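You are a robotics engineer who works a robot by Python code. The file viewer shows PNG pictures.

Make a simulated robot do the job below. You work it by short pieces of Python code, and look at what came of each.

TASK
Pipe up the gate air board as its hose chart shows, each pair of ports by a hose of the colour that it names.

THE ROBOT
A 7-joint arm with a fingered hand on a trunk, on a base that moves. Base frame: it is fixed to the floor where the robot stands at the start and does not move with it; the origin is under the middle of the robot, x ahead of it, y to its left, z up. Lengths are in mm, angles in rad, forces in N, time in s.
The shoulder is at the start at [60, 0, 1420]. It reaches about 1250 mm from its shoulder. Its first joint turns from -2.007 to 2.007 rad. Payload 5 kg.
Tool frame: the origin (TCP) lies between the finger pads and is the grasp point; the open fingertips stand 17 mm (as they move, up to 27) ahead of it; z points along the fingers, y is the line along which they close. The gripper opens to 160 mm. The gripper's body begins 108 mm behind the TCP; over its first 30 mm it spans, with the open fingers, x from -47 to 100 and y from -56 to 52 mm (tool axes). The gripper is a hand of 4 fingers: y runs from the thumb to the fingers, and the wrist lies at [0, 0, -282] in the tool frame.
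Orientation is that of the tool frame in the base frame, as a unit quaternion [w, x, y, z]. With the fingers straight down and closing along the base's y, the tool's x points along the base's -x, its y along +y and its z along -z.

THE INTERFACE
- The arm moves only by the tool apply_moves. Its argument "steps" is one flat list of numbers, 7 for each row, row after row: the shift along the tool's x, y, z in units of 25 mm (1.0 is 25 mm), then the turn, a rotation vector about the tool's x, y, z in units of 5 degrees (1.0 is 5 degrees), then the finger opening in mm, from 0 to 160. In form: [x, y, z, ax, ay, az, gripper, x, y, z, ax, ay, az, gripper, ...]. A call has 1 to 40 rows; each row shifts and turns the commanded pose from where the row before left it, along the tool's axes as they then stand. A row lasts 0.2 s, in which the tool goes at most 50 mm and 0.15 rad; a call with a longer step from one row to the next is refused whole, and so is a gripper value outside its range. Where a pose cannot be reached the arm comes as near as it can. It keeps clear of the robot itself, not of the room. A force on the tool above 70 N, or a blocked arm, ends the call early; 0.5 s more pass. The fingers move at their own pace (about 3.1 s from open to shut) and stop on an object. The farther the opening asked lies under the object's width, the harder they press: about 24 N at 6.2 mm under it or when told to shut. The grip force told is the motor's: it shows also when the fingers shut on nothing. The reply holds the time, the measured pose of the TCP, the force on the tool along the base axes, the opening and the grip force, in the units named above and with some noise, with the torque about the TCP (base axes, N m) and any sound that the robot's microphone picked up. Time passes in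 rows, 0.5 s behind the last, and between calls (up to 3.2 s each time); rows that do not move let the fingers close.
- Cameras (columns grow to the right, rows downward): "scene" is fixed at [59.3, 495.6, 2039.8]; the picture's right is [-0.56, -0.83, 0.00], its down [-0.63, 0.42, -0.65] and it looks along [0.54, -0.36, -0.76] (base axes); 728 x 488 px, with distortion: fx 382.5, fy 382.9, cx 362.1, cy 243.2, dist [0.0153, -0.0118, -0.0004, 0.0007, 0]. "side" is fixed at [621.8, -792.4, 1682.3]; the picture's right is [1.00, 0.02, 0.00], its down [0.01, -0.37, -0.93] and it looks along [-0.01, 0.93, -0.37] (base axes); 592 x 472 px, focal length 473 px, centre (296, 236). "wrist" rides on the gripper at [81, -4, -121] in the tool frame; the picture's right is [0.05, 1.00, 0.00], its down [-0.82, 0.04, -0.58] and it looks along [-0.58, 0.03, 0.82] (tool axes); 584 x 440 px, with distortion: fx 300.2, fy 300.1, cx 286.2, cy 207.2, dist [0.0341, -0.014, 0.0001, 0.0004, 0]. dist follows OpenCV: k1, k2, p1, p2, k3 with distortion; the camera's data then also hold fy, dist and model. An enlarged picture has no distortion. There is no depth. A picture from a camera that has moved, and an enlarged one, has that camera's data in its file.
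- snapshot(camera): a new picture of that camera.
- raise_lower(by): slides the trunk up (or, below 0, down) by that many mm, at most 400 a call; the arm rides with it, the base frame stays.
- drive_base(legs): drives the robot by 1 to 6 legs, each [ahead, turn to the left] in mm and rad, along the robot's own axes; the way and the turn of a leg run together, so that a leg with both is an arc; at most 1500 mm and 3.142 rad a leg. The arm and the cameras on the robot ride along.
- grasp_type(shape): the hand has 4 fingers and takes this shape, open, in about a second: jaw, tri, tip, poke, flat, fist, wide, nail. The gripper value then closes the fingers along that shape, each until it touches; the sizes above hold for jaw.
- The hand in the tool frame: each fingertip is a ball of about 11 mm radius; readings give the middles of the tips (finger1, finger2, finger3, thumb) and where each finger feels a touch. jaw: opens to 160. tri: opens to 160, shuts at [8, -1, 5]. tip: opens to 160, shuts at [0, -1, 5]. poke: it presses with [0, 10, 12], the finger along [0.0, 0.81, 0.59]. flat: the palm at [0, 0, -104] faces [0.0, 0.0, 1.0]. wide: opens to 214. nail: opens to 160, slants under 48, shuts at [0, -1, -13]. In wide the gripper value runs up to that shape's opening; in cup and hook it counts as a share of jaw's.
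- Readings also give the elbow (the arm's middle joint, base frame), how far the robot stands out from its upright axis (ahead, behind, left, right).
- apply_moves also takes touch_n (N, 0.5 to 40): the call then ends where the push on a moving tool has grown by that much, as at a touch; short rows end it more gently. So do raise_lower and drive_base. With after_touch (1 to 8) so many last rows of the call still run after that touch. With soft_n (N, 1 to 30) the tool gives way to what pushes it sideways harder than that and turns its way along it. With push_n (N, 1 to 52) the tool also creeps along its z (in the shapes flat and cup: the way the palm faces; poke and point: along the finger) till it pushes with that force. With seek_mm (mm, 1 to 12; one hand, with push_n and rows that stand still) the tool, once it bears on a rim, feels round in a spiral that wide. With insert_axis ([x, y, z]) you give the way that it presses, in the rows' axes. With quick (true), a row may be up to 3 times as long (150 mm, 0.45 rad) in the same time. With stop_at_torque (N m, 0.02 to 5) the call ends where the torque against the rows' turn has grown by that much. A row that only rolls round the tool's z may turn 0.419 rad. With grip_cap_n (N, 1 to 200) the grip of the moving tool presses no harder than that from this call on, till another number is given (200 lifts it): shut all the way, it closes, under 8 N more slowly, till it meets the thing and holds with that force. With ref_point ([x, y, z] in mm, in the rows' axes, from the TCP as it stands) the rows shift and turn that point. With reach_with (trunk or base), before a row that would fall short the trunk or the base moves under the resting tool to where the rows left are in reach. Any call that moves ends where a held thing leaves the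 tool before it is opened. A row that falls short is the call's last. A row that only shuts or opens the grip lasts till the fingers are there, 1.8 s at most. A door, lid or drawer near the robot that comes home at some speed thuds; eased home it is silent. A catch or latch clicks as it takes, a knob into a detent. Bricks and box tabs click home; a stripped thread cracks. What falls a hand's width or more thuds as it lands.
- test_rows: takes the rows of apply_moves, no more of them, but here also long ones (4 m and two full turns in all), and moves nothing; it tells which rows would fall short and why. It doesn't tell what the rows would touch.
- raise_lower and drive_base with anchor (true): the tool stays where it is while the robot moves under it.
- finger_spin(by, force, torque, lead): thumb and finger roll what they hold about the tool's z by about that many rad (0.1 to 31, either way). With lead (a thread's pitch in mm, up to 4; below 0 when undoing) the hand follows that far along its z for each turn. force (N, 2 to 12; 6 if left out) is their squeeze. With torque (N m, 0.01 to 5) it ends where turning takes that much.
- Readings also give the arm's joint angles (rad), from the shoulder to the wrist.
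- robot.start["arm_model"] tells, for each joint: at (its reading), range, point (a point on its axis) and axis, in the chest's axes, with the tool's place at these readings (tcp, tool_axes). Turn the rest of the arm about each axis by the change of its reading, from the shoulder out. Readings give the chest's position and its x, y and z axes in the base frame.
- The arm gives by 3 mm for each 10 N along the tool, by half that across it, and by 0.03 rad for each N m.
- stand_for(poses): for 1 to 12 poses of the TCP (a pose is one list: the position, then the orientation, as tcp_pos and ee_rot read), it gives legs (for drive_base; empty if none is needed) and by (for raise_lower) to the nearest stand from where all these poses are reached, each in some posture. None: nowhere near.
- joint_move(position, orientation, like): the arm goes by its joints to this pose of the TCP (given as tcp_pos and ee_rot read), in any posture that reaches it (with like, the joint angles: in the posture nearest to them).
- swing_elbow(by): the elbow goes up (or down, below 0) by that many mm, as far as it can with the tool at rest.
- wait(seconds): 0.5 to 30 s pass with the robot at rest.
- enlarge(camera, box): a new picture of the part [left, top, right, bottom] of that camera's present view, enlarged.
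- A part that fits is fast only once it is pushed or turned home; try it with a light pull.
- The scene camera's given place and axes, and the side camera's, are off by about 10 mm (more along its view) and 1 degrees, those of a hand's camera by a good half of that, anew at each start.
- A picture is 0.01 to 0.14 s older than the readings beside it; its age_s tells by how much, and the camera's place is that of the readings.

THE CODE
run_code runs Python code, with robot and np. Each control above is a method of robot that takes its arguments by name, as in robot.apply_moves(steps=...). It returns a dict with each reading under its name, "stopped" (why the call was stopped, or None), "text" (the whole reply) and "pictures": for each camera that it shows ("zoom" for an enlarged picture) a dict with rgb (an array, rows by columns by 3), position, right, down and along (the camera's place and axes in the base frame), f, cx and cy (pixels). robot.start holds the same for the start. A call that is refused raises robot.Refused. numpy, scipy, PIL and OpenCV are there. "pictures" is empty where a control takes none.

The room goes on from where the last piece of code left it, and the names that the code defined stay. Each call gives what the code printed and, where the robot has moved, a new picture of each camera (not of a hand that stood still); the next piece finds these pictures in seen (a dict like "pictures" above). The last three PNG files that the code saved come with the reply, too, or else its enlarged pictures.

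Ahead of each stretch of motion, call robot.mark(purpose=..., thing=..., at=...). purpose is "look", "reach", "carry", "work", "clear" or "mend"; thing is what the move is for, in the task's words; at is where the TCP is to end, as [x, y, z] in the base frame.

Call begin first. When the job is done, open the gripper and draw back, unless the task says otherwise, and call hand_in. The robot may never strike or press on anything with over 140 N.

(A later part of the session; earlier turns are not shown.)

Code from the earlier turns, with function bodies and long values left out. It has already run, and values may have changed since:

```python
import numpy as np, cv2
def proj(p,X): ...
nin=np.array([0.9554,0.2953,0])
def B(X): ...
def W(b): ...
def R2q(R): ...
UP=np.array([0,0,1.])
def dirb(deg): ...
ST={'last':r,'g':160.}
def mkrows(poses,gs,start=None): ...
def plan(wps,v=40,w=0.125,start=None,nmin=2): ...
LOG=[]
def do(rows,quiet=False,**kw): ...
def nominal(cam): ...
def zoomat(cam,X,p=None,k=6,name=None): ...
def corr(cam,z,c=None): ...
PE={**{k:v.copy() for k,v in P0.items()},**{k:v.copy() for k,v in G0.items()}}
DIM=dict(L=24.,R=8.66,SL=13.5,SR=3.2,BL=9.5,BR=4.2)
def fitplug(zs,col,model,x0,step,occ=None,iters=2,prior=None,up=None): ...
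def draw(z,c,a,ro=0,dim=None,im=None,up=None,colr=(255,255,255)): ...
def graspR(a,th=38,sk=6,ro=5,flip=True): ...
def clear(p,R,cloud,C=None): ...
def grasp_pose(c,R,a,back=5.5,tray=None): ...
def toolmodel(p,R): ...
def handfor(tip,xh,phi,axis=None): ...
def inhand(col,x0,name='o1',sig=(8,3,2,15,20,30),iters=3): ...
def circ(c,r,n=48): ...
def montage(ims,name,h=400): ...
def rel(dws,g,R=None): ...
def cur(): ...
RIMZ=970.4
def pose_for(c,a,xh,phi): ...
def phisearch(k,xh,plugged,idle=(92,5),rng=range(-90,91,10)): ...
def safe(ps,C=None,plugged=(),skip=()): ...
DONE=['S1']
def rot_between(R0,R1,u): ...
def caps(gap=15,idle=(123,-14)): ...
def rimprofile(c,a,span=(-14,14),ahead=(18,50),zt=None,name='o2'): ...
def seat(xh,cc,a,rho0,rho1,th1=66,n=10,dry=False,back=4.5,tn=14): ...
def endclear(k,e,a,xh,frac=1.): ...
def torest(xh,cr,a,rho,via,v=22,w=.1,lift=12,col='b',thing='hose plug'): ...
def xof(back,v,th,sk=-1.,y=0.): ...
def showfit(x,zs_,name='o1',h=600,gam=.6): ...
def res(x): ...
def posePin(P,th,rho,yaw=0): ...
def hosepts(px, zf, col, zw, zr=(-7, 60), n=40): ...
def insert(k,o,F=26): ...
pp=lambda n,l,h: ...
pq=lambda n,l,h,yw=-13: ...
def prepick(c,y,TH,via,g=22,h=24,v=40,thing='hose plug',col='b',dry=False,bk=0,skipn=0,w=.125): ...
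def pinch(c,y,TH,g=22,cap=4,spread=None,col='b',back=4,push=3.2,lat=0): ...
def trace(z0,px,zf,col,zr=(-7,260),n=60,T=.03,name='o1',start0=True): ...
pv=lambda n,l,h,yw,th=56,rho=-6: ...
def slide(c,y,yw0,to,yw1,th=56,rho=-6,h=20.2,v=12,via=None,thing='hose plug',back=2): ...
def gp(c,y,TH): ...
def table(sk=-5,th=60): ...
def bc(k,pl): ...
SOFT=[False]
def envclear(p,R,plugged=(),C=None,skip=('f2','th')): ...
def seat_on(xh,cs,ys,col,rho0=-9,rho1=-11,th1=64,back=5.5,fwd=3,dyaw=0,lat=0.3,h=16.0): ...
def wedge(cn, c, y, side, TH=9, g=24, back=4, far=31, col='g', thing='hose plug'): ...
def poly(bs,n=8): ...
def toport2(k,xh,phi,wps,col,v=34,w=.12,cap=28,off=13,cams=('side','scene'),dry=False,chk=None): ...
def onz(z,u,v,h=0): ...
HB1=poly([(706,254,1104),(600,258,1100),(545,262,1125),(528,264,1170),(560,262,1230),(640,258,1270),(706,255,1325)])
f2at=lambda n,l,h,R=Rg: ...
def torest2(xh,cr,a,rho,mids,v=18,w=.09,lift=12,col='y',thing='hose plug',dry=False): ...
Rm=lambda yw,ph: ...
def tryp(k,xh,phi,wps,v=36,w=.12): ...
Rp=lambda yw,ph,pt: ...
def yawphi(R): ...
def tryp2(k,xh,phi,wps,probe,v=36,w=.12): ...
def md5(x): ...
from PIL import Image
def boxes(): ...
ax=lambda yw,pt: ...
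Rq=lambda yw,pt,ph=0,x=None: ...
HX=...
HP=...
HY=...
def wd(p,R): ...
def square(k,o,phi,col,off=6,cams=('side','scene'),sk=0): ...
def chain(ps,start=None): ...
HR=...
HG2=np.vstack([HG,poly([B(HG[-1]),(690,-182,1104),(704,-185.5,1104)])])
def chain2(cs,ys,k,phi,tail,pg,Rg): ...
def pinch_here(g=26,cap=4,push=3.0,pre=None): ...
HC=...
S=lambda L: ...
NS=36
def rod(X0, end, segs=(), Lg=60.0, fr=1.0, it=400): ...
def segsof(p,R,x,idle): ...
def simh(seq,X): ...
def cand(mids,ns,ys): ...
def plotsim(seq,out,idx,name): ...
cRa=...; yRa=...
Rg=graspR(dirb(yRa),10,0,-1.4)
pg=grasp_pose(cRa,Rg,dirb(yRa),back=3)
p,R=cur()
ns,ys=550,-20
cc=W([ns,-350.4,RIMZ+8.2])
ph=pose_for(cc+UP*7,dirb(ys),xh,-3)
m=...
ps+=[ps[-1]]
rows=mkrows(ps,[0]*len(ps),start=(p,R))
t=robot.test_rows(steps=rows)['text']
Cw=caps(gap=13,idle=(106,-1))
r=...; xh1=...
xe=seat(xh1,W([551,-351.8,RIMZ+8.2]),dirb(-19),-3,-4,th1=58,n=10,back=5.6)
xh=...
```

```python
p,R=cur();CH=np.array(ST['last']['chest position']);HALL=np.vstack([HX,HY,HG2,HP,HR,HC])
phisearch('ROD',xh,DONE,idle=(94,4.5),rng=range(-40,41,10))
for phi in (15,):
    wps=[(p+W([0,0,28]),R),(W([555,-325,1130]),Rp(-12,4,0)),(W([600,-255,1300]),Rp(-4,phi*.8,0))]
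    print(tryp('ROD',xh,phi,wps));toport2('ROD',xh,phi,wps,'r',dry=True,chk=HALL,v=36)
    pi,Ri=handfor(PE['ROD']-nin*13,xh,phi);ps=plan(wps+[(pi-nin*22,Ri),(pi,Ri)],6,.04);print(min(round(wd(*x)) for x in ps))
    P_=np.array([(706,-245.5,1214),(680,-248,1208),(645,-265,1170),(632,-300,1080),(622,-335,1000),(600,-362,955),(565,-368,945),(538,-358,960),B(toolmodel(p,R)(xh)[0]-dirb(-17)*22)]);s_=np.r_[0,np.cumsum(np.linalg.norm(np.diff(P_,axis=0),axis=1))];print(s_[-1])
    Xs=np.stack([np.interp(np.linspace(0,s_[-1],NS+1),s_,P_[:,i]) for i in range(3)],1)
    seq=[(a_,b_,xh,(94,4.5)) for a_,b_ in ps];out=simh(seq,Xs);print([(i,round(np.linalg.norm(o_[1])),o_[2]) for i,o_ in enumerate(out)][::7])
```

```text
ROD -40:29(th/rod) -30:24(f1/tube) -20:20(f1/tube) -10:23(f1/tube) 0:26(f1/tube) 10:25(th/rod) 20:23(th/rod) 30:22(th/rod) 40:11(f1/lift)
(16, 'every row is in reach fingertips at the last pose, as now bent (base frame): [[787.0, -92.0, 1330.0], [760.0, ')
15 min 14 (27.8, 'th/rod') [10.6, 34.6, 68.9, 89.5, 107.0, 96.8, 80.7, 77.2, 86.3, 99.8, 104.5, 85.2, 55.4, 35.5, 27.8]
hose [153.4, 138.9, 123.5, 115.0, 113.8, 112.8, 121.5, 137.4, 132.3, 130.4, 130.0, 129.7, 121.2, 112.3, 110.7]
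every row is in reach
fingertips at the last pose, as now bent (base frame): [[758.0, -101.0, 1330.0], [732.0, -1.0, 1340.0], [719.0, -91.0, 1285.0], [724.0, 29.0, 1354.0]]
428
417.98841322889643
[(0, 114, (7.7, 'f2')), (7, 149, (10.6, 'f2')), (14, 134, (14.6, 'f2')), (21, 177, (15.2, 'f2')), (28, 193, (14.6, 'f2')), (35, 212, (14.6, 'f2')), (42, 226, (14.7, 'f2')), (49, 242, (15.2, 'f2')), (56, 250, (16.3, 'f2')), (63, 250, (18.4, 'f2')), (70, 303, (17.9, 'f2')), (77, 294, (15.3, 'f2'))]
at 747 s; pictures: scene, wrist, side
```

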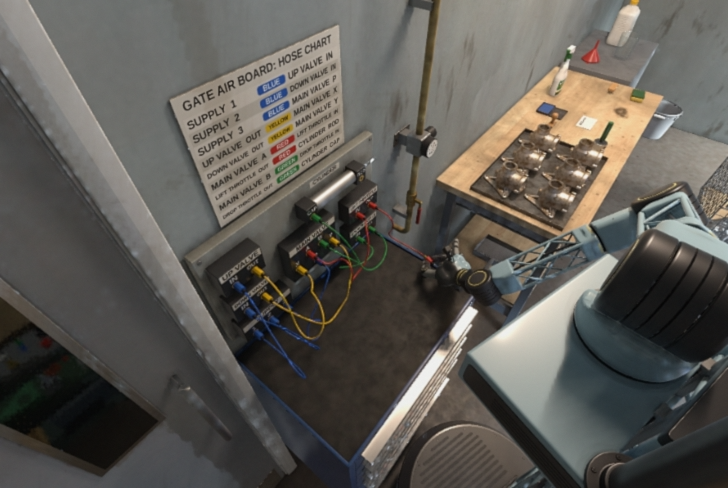

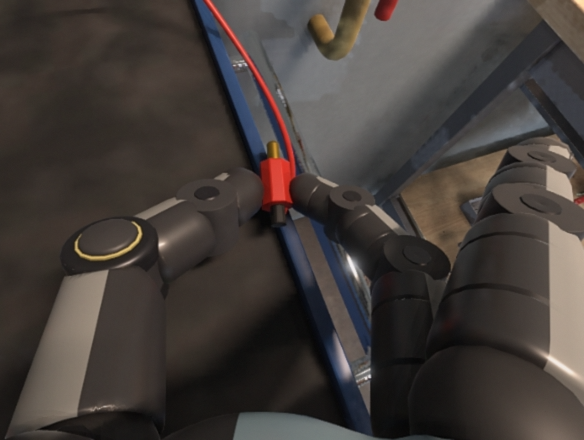

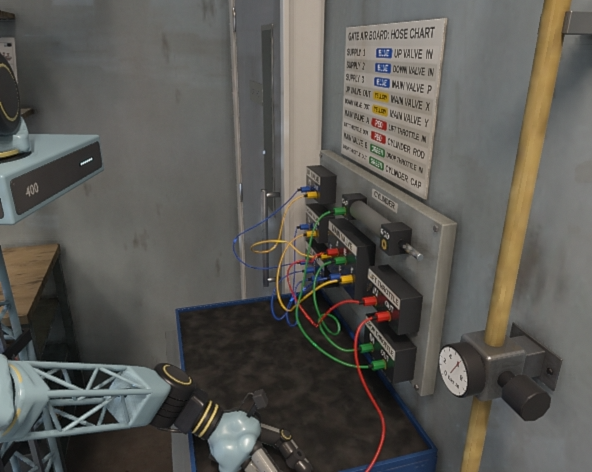

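```python
o=toport2('ROD',xh,15,wps,'r',v=34)
```

```text
16 min 15 (27.8, 'th/rod') [10.0, 32.0, 64.0, 86.0, 101.5, 104.2, 86.4, 77.2, 79.7, 91.3, 101.9, 101.2, 81.4, 53.7, 35.0, 27.8]
stopped: None | B [ 694.7 -204.  1349.7]
{'time': 750.2, 'tcp_pos': [723.9, 12.0, 1349.7], 'ft_force': [-0.2, -0.4, 0.0], 'wrist_torque': [0.01, -0.04, -0.01], 'width': 8.4, 'grasp_force': 10.1, 'fingertips': [[29.2, 93.7, 5.3], [0.0, 16.5, 6.4], [-29.6, 94.2, 5.7], [-0.2, -16.1, 4.5]], 'joint angles': [1.155, 1.278, 1.11, 2.3, 0.122, -0.539, 0.616], 'elbow': [288.7, -428.4, 1739.5]}
['touch: [-, [0.5, 10.3, 5.8], -, [0.5, -5.3, 5.2]]', "joints allow a turn about the tool's z of: [1.92, -6.283]", 'stops so far: 1, the hardest at 77 N']
err [1.  0.8 0.8] [-0.24 -0.17 -0.21]
in hand [ 1.6  1.5  8.5 52.4 -4.4  7.6] fit 24 tip [ 725.7 -206.1 1347.3] pitch 4.1 yaw -3.2
wrist ring off [-0.7  1.5] q 0.71; side ring off [0.  0.1] q 0.59; scene ring off [-0.  -0.1] q 0.54; side depth 0.8 score 0.76 lever 0.61; scene depth 0.6 score 0.47 lever 0.78; 
port - tip [13.1  1.1 -1.9] depth shift 0.6
at 751 s; pictures: scene, wrist, side, o1.png, o2.png
```

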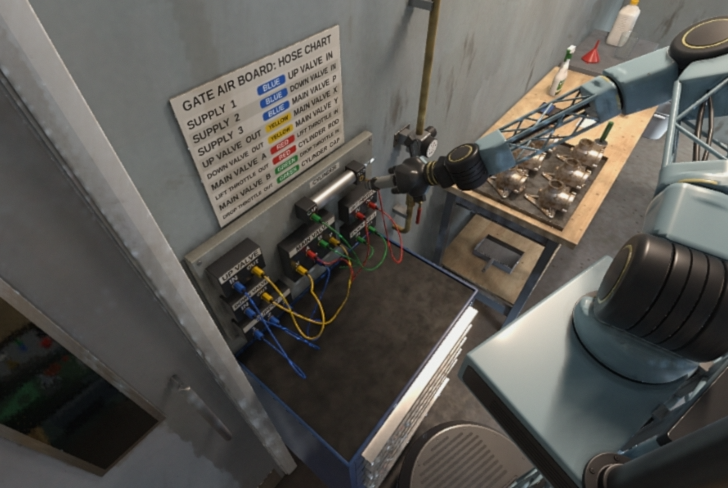

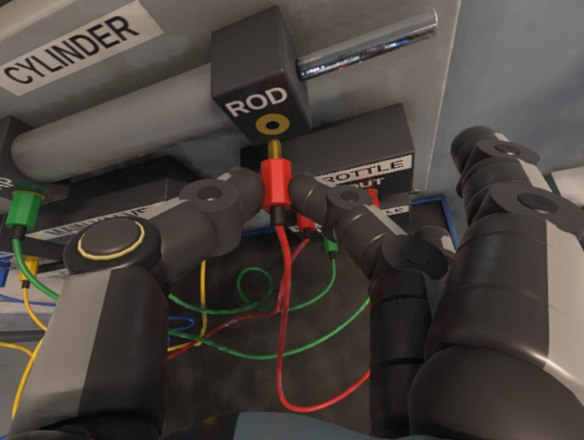

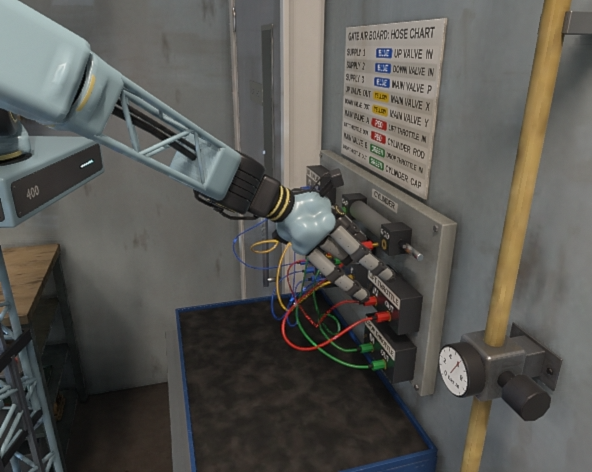

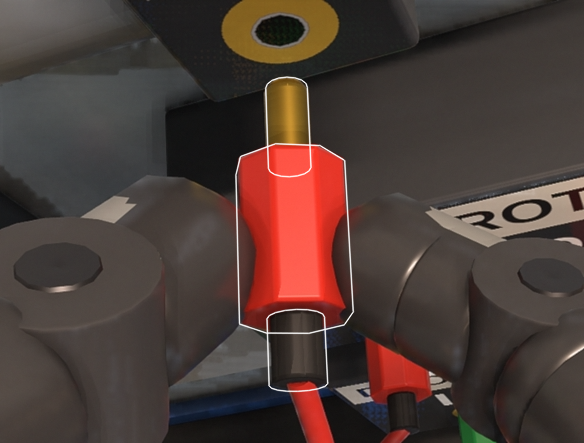

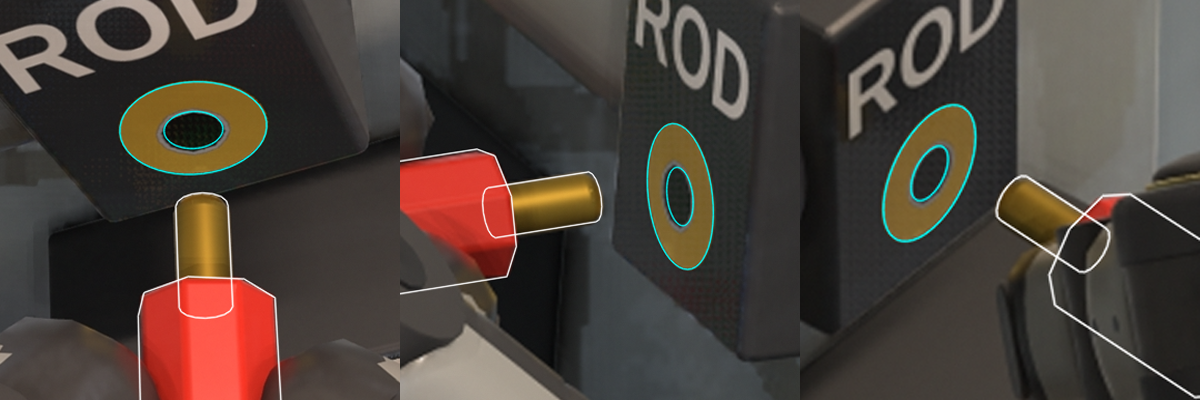

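```python
r=insert('ROD',o,F=22)
```

```text
{'f2': (6.3, 'rod'), 'th': (3.1, 'rod'), 'f1': (24.7, 'tube'), 'f3': (31.5, 'lift'), 'cam': (117.5, 'rod'), 'palm': (94.6, 'rod')}
stopped: stopped in row 11: the force on the tool changed by as much as was asked; the commanded pose now lies on the row's line, as far along as the tool got | B [ 716.8 -205.2 1349.5]
{'time': 754.0, 'tcp_pos': [745.4, 17.4, 1349.5], 'ft_force': [-0.7, -1.5, 0.0], 'wrist_torque': [-0.02, 0.01, -0.04], 'width': 8.9, 'grasp_force': 23.9, 'fingertips': [[29.2, 93.7, 5.3], [0.0, 16.5, 6.4], [-30.0, 95.0, 4.7], [-0.4, -13.6, 3.1]], 'joint angles': [1.084, 1.187, 1.079, 2.218, 0.215, -0.396, 0.616], 'elbow': [313.6, -397.2, 1778.4]}
['touch: [-, [-0.5, 10.1, 4.5], -, [-0.8, -5.0, 4.3]]', "joints allow a turn about the tool's z of: [2.443, -6.283]", 'stops so far: 1, the hardest at 77 N', "stopped in row 11: the force on the tool changed by as much as was asked; the commanded pose now lies on the row's line, as far along as the tool got"]
stem in by 11.6
stopped: None | B [ 721.9 -202.6 1351.2]
{'time': 755.4, 'tcp_pos': [749.5, 21.4, 1351.2], 'ft_force': [-17.2, -4.6, 0.4], 'wrist_torque': [0.01, 0.04, 0.17], 'width': 9.9, 'grasp_force': 24.1, 'fingertips': [[29.5, 95.2, 4.2], [0.0, 16.5, 6.4], [-29.6, 94.1, 4.7], [-0.4, -13.6, 3.1]], 'joint angles': [1.068, 1.183, 1.075, 2.199, 0.223, -0.384, 0.616], 'elbow': [318.9, -394.5, 1779.2]}
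['mean force: [-10.95, -3.62, -0.18]', 'touch: [-, [-0.6, 11.0, 5.3], -, [2.7, -8.3, 7.9]]', "joints allow a turn about the tool's z of: [2.443, -6.283]", 'heard: snap', 'stops so far: 1, the hardest at 77 N']
['S1', 'S2', 'DI', 'UI', 'P', 'S3', 'Y', 'DO', 'B', 'TI', 'X', 'UO', 'A', 'LI', 'TO', 'CAP', 'LO', 'ROD']
at 756 s; pictures: scene, wrist, side, o2.png
```

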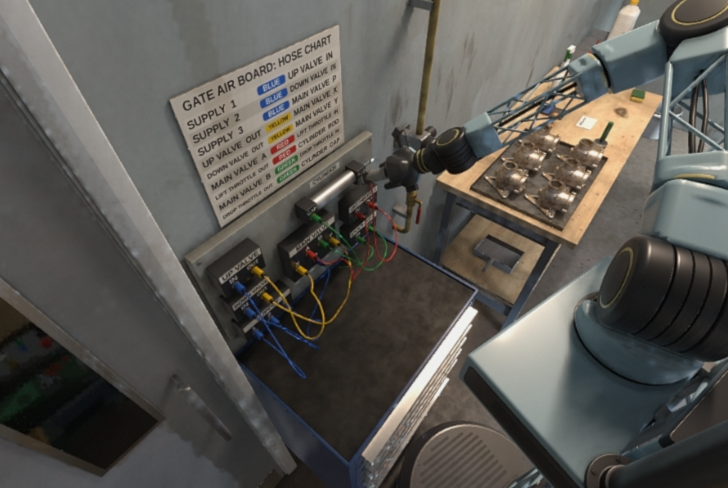

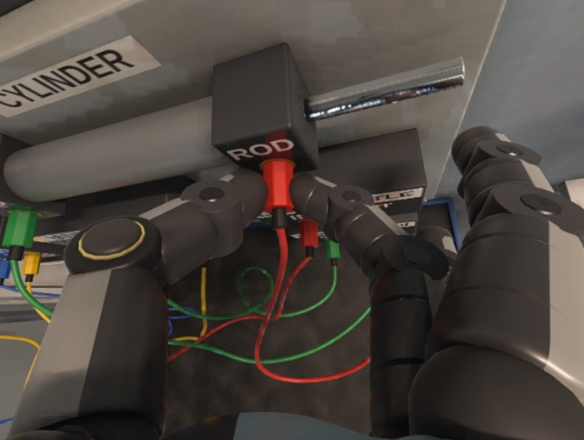

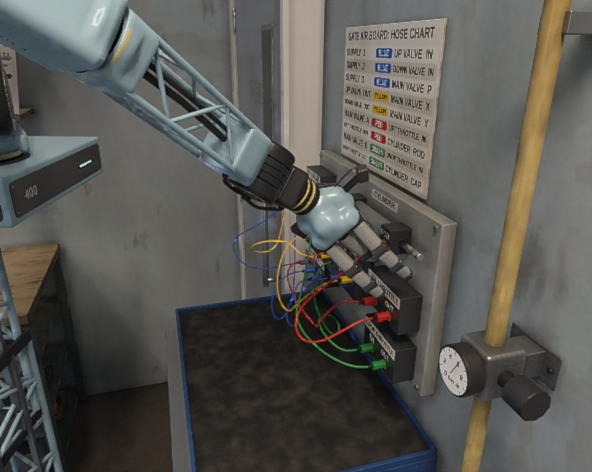

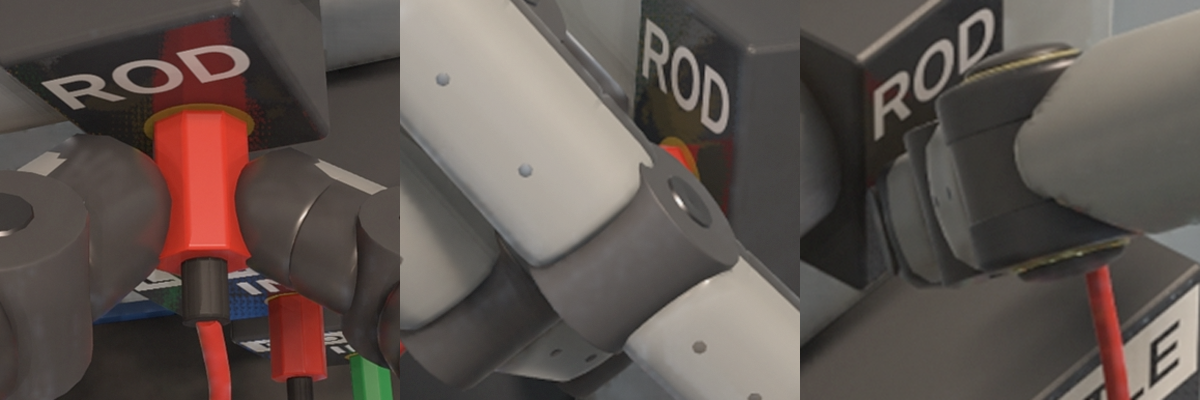

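```python
p,R=cur();b0=B(p);F=max(0,-np.array(ST['last']['ft_force'])@nin)
ps=[(p,R)]+plan([(p-R[:,2]*16+R[:,0]*3-nin*3,R),(p-R[:,2]*40+R[:,0]*10-nin*6,R),(W([555,-285,1440]),R)],40,.125,start=(p,R));ps+=[ps[-1]]*3
gs=[22 if i<5 else 110 for i in range(len(ps))]
rows=rel([[-F*.55,0,0]],0,R)+mkrows(ps,gs,start=(p+nin*F*.07,R));t=robot.test_rows(steps=rows)['text'];print(len(ps),t[:80],[x[0] for x in safe(ps[3:],caps(gap=60),DONE[:-1])])
if t.startswith('every'):
    robot.mark(purpose='clear',thing='hose plug in CYLINDER ROD: let go and draw back',at=[float(x) for x in ps[-1][0]])
    r=do(rows,grip_cap_n=6)
```

```text
11 every row is in reach
fingertips at the last pose, as now bent (base frame): [[6 [68.6, 75.5, 92.6, 110.6, 117.7, 117.7, 117.7, 117.7]
stopped: None | B [ 551.8 -283.  1440.8]
{'time': 758.4, 'tcp_pos': [611.0, -106.0, 1440.8], 'ft_force': [-0.2, 1.3, 0.6], 'wrist_torque': [0.02, -0.02, -0.01], 'width': 104.4, 'grasp_force': 0.1, 'fingertips': [[30.5, 122.1, -13.1], [0.2, 64.3, 6.8], [-29.7, 121.7, -11.2], [0.9, -67.5, 4.2]], 'joint angles': [1.585, 0.995, 1.241, 2.426, 0.175, -0.119, 0.602], 'elbow': [93.8, -427.4, 1871.2]}
['mean force: [0.05, 0.26, 0.0]', "joints allow a turn about the tool's z of: [3.84, -5.236]", 'stops so far: 1, the hardest at 77 N']
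at 758 s; pictures: scene, wrist, side
```

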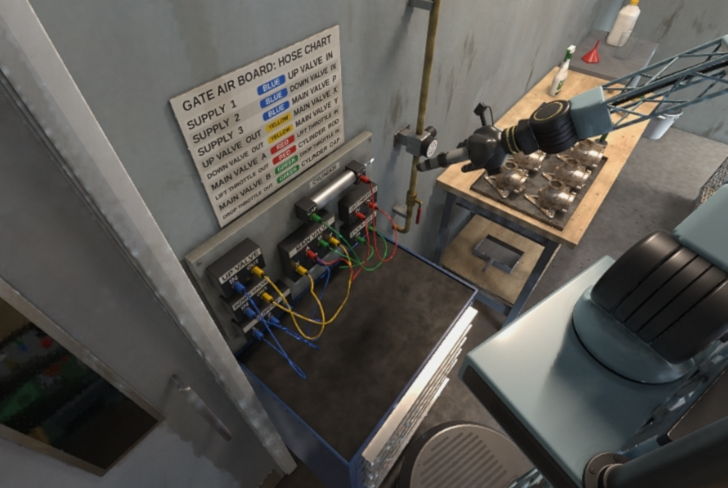

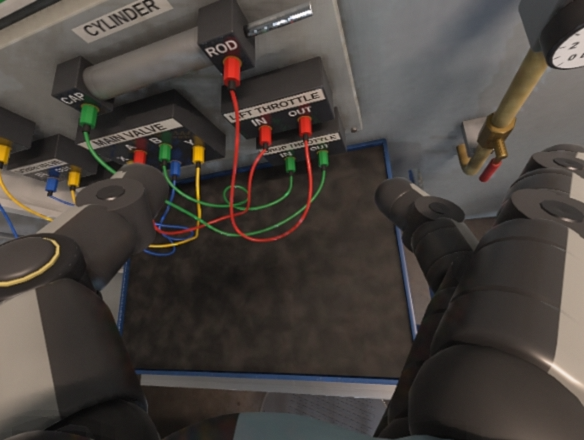

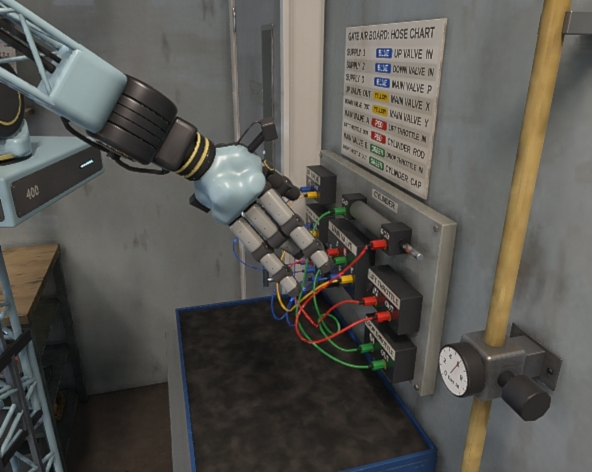

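```python
def tile(k,cam):
    X=PE[k]-nin*12;z=zoomat(cam,X,corr(cam,nominal(cam)),k=11);z=corr(cam,z);im=z['rgb'].copy();uv=proj(z,X);s=z['f']/((X-z['position'])@z['along']);h=int(min(30*s,im.shape[0]/2))
    x0=int(np.clip(uv[0]-h,0,im.shape[1]-2*h));y0=int(np.clip(uv[1]-h,0,im.shape[0]-2*h));im=cv2.resize((255*(im[y0:y0+2*h,x0:x0+2*h]/255.)**.8).astype(np.uint8),(250,250),interpolation=cv2.INTER_CUBIC);cv2.putText(im,k,(4,20),0,.7,(255,255,255),2);return im
order=['S1','UI','S2','DI','S3','P','UO','X','DO','Y','A','LI','LO','ROD','B','TI','TO','CAP']
T_=[tile(k,'scene') for k in order];Image.fromarray(np.vstack([np.hstack(T_[i*6:i*6+6]) for i in range(3)])).save('o1.png')
z=zoomat('scene',W([670,10,1190]),corr('scene',nominal('scene')),k=2.1);Image.fromarray(cv2.resize(z['rgb'],None,fx=2,fy=2,interpolation=cv2.INTER_CUBIC)).save('o2.png')
z=robot.enlarge(camera='scene',box=[150,15,400,235])['pictures']['zoom'];Image.fromarray(cv2.resize(z['rgb'],None,fx=1.6,fy=1.6,interpolation=cv2.INTER_CUBIC)).save('o3.png')
```

```text
at 758 s; pictures: o1.png, o2.png, o3.png
```

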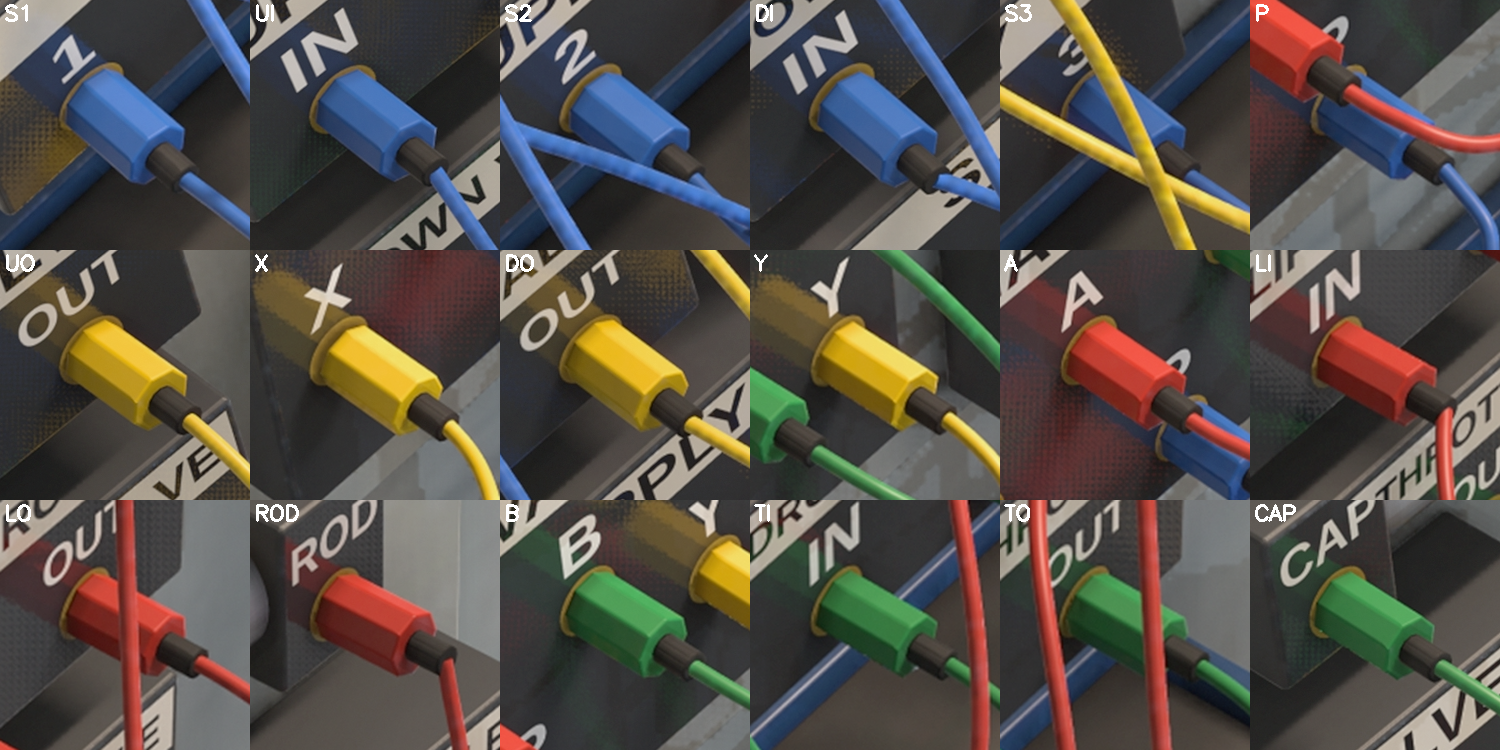

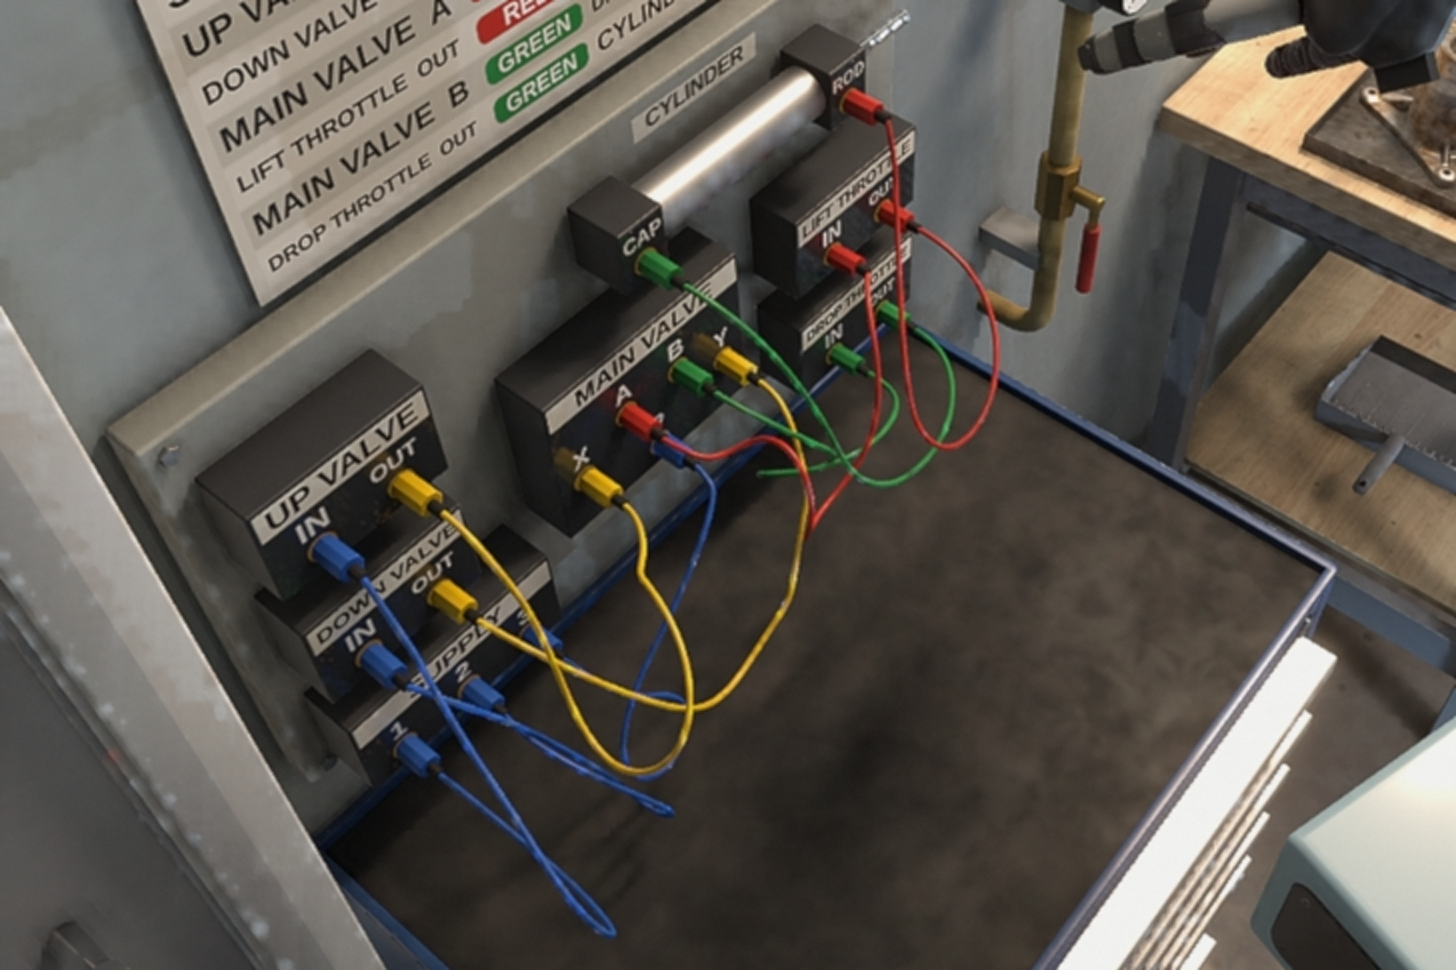

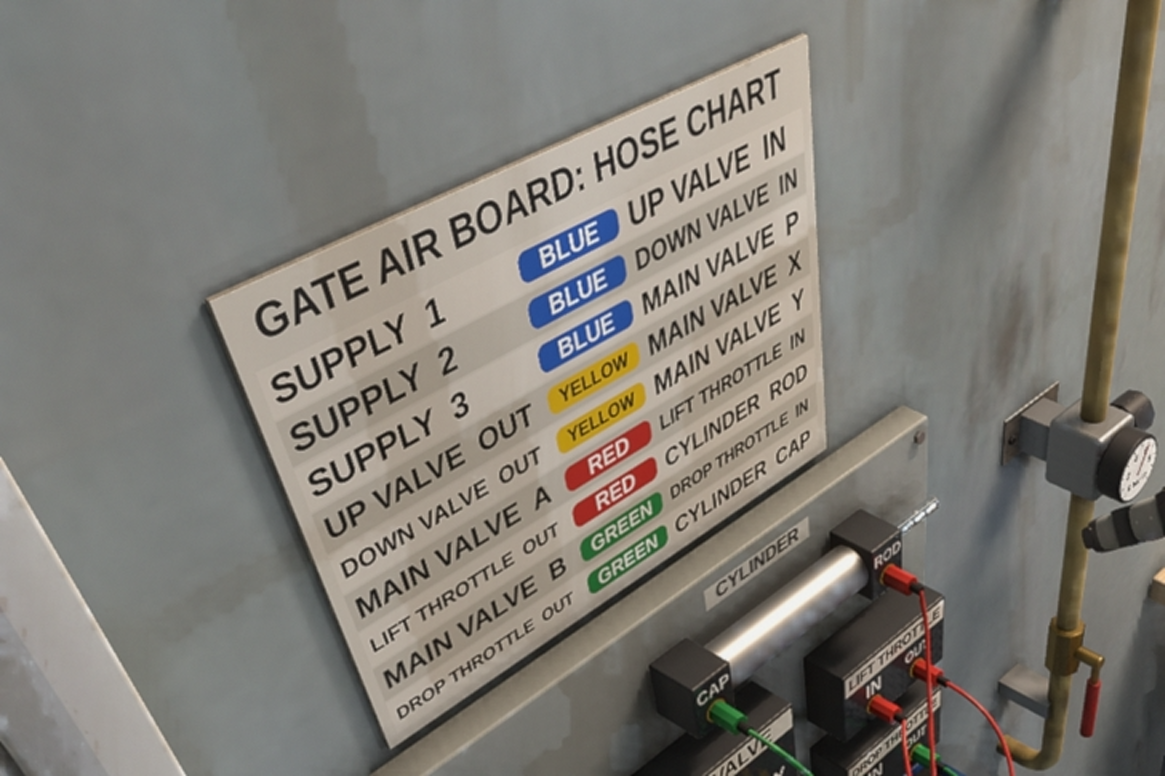

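```python
COL=dict(zip(order,'bbbbbbyyyyrrrrgggg'));ims=[]
for k in order:
    z=corr('scene',zoomat('scene',PE[k]-nin*12,corr('scene',nominal('scene')),k=11))
    md=lambda x:(PE[k]+W([x[0]-12,0,0]),nin,x[1],dict(DIM,SL=.01))
    x,fv=fitplug([z],COL[k],md,[0,0],[1,10],iters=2);print(k,round(x[0],1),end=' | ')
    if k in('X','DO','Y','UO'):
        im=draw(z,*md([0,x[1]]));uv=proj(z,PE[k]-nin*12);h=110;x0=int(np.clip(uv[0]-h,0,im.shape[1]-2*h));y0=int(np.clip(uv[1]-h,0,im.shape[0]-2*h));ims.append(im[y0:y0+2*h,x0:x0+2*h])
montage(ims,'o1',h=400)
print();print([(r_['time'],r_['text'].split('heard: ')[1].split('\n')[0]) for r_ in LOG if 'heard' in r_['text']])
```

```text
S1 0.9 | UI 0.7 | S2 -0.3 | DI 0.5 | S3 0.3 | P -0.1 | UO 1.0 | X 1.0 | DO 1.0 | Y 0.8 | A 0.7 | LI 0.9 | LO 1.0 | ROD 0.8 | B 0.9 | TI 1.1 | TO 3.6 | CAP 1.0 | 
[(126.5, 'snap'), (154.3, 'snap'), (206.3, 'snap'), (274.4, 'snap'), (313.5, 'snap'), (344.5, 'snap'), (378.7, 'snap'), (408.8, 'snap'), (435.2, 'snap'), (466.6, 'snap'), (505.1, 'snap'), (556.0, 'snap'), (558.5, 'pop, thud'), (586.3, 'snap'), (613.6, 'snap'), (642.0, 'snap'), (676.7, 'snap'), (702.2, 'snap'), (729.1, 'snap'), (755.4, 'snap')]
at 758 s; pictures: o1.png
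```

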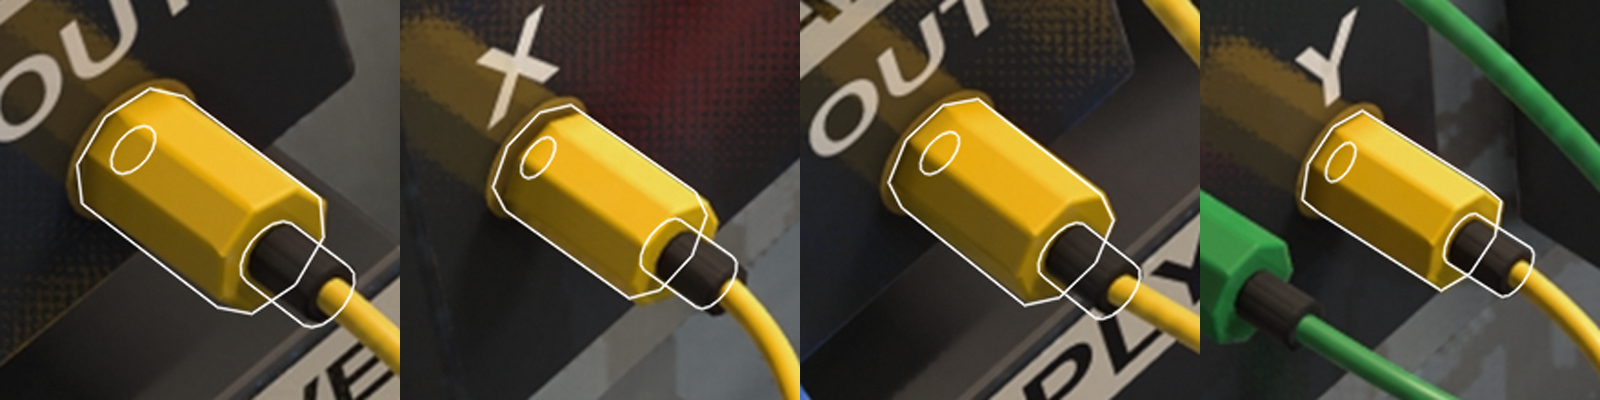

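```python
rows_=[]
for grp in (order[:6],order[6:12],order[12:]):
    ims=[]
    for k in grp:
        z=corr('scene',zoomat('scene',PE[k]-nin*12,corr('scene',nominal('scene')),k=11));im=(255*(z['rgb']/255.)**.75).astype(np.uint8)
        for c_,r_ in ((PE[k],9.5),(PE[k]-nin*23.7,8.3),(PE[k]-nin*33.7,4.2)): cv2.polylines(im,[np.round((proj(z,circ(c_,r_))-.5)*16).astype(np.int32)],True,(255,255,255),1,cv2.LINE_AA,4)
        uv=proj(z,PE[k]-nin*15);s=z['f']/((PE[k]-z['position'])@z['along']);h=int(22*s);x0=int(np.clip(uv[0]-h,0,im.shape[1]-2*h));y0=int(np.clip(uv[1]-h,0,im.shape[0]-2*h))
        t_=cv2.resize(im[y0:y0+2*h,x0:x0+2*h],(290,290),interpolation=cv2.INTER_CUBIC);cv2.putText(t_,k,(4,20),0,.7,(255,255,255),2);ims.append(t_)
    rows_.append(np.hstack(ims))
Image.fromarray(np.vstack(rows_)).save('o1.png')
OTH=[k for k in DONE if k!='X'];SOFT[0]=False
for th in (45,55,65):
  for phi in (-110,-90,-60,-45,-30,-15,0,15,30,45,60):
    x_=xof(5.8,0,th,sk=-3);p_,R_=handfor(PE['X']+nin*DIM['SL'],x_,phi);m=min(envclear(p_,R_,OTH,caps(gap=13,idle=(94,4.5))),envclear(p_,R_,OTH,caps(gap=22)))
    hs={n:min((v_,k) for C_ in (caps(gap=13,idle=(94,4.5)),caps(gap=22)) for k,v_ in clear(p_,R_,H,C_).items()) for n,H in (('X',HX[:-8]),('y2',HY),('r',HR),('g',HG2),('gc',HC),('P',HP),('b1',HB1))}
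    if m[0]>-3: print(th,phi,m,{k:v_ for k,v_ in hs.items() if v_[0]<12})
SOFT[0]=True
```

```text
45 -110 (np.float64(15.5), 'f1', 'main') {'X': (-6.8, 'f3'), 'y2': (-24.4, 'palm'), 'b1': (-28.3, 'palm')}
45 45 (np.float64(-1.1), 'f1', 'main') {'r': (-6.2, 'f2'), 'g': (-12.6, 'f1'), 'gc': (-5.2, 'cam'), 'P': (6.2, 'f2')}
45 60 (np.float64(2.6), 'f2', 'P') {'r': (-10.6, 'palm'), 'g': (-10.1, 'f1'), 'gc': (-5.2, 'palm'), 'P': (-4.8, 'f2')}
55 -110 (np.float64(17.5), 'f1', 'main') {'X': (-8.4, 'palm'), 'y2': (-22.5, 'palm'), 'P': (11.9, 'th')}
55 -90 (np.float64(-0.7), 'f1', 'main') {'X': (-38.2, 'palm'), 'y2': (-3.9, 'palm'), 'b1': (10.8, 'palm')}
55 45 (np.float64(1.3), 'f1', 'main') {'r': (-5.9, 'f2'), 'g': (-0.1, 'f1'), 'gc': (-4.4, 'cam'), 'P': (0.5, 'f2')}
55 60 (np.float64(4.4), 'f1', 'P') {'r': (-12.1, 'palm'), 'g': (6.9, 'f1'), 'gc': (-4.7, 'cam'), 'P': (-9.3, 'f2')}
65 -110 (np.float64(17.9), 'f1', 'main') {'X': (-13.7, 'f2'), 'y2': (-8.2, 'palm'), 'P': (8.4, 'th')}
65 -90 (np.float64(2.7), 'f1', 'main') {'X': (-27.8, 'palm'), 'y2': (7.0, 'palm')}
65 -60 (np.float64(-1.9), 'f1', 'main') {'X': (-33.7, 'palm')}
65 45 (np.float64(4.0), 'f1', 'P') {'r': (-11.0, 'f1'), 'gc': (2.4, 'cam'), 'P': (-4.1, 'f2')}
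65 60 (np.float64(9.7), 'f1', 'P') {'r': (-9.3, 'palm'), 'gc': (-9.1, 'cam'), 'P': (-2.9, 'f3')}
at 758 s; pictures: o1.png
```

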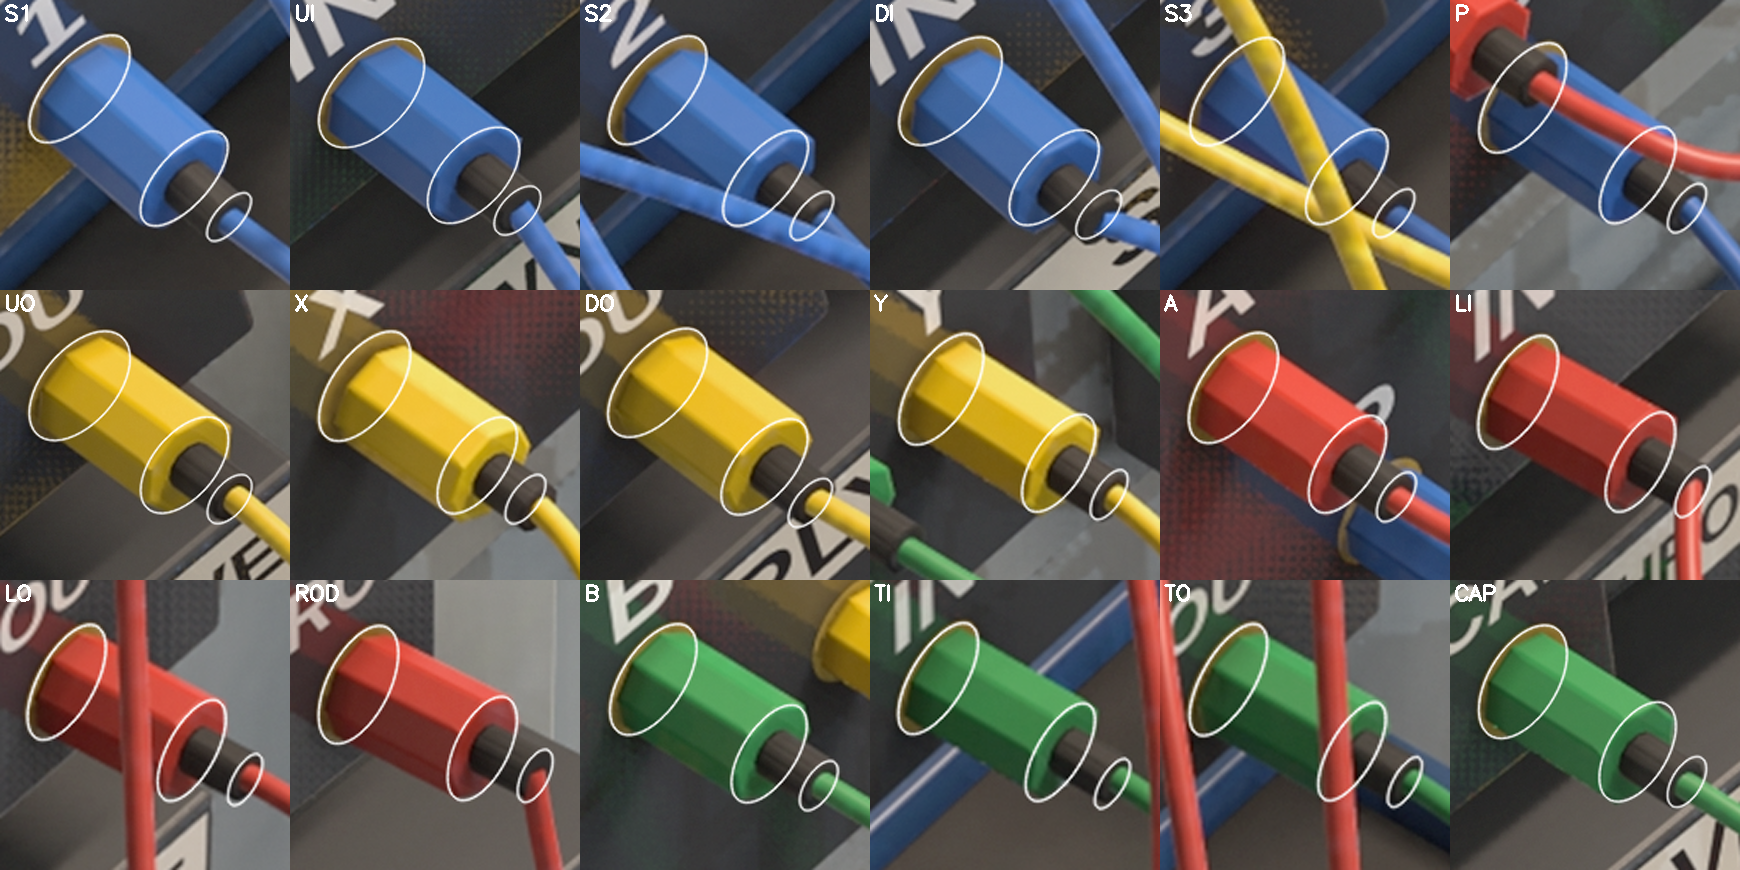

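```python
p,R=cur();tt=np.array(ST['last']['fingertips'][3]);Xt=p+R@tt
zt=corr('wrist',zoomat('wrist',p+R@(tt+[0,-5,-18]),corr('wrist',nominal('wrist')),k=2.4));im=cv2.resize((255*(zt['rgb']/255.)**.7).astype(np.uint8),None,fx=2,fy=2,interpolation=cv2.INTER_CUBIC)
for y_ in range(-100,-45,10):
    for z_ in range(-60,31,10):
        u=proj(zt,p+R@np.array([7.5,y_,z_]))*2;cv2.circle(im,(int(u[0]),int(u[1])),2,(0,255,0),-1)
        if z_ in(20,0,-20): cv2.putText(im,'%d,%d'%(y_,z_),(int(u[0])+3,int(u[1])-3),0,.38,(0,255,0))
Image.fromarray(im).save('o1.png')
zc=corr('scene',zoomat('scene',p+R@(tt+[0,-5,-18]),corr('scene',nominal('scene')),k=11));im=(255*(zc['rgb']/255.)**.7).astype(np.uint8)
for q_ in (tt,tt+[7.5,-7.4,12.8],tt+[-7.5,-7.4,12.8]):
    u=proj(zc,p+R@q_);cv2.circle(im,(int(u[0]),int(u[1])),3,(0,255,0),-1)
Image.fromarray(im).save('o2.png')
zd=corr('side',zoomat('side',p+R@(tt+[0,-5,-18]),corr('side',nominal('side')),k=9));im=(255*(zd['rgb']/255.)**.7).astype(np.uint8)
for q_ in (tt,tt+[7.5,-7.4,12.8],tt+[-7.5,-7.4,12.8]):
    u=proj(zd,p+R@q_);cv2.circle(im,(int(u[0]),int(u[1])),3,(0,255,0),-1)
Image.fromarray(im).save('o3.png');print(tt)
```

```text
[  0.9 -67.5   4.2]
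at 758 s; pictures: o1.png, o2.png, o3.png
```

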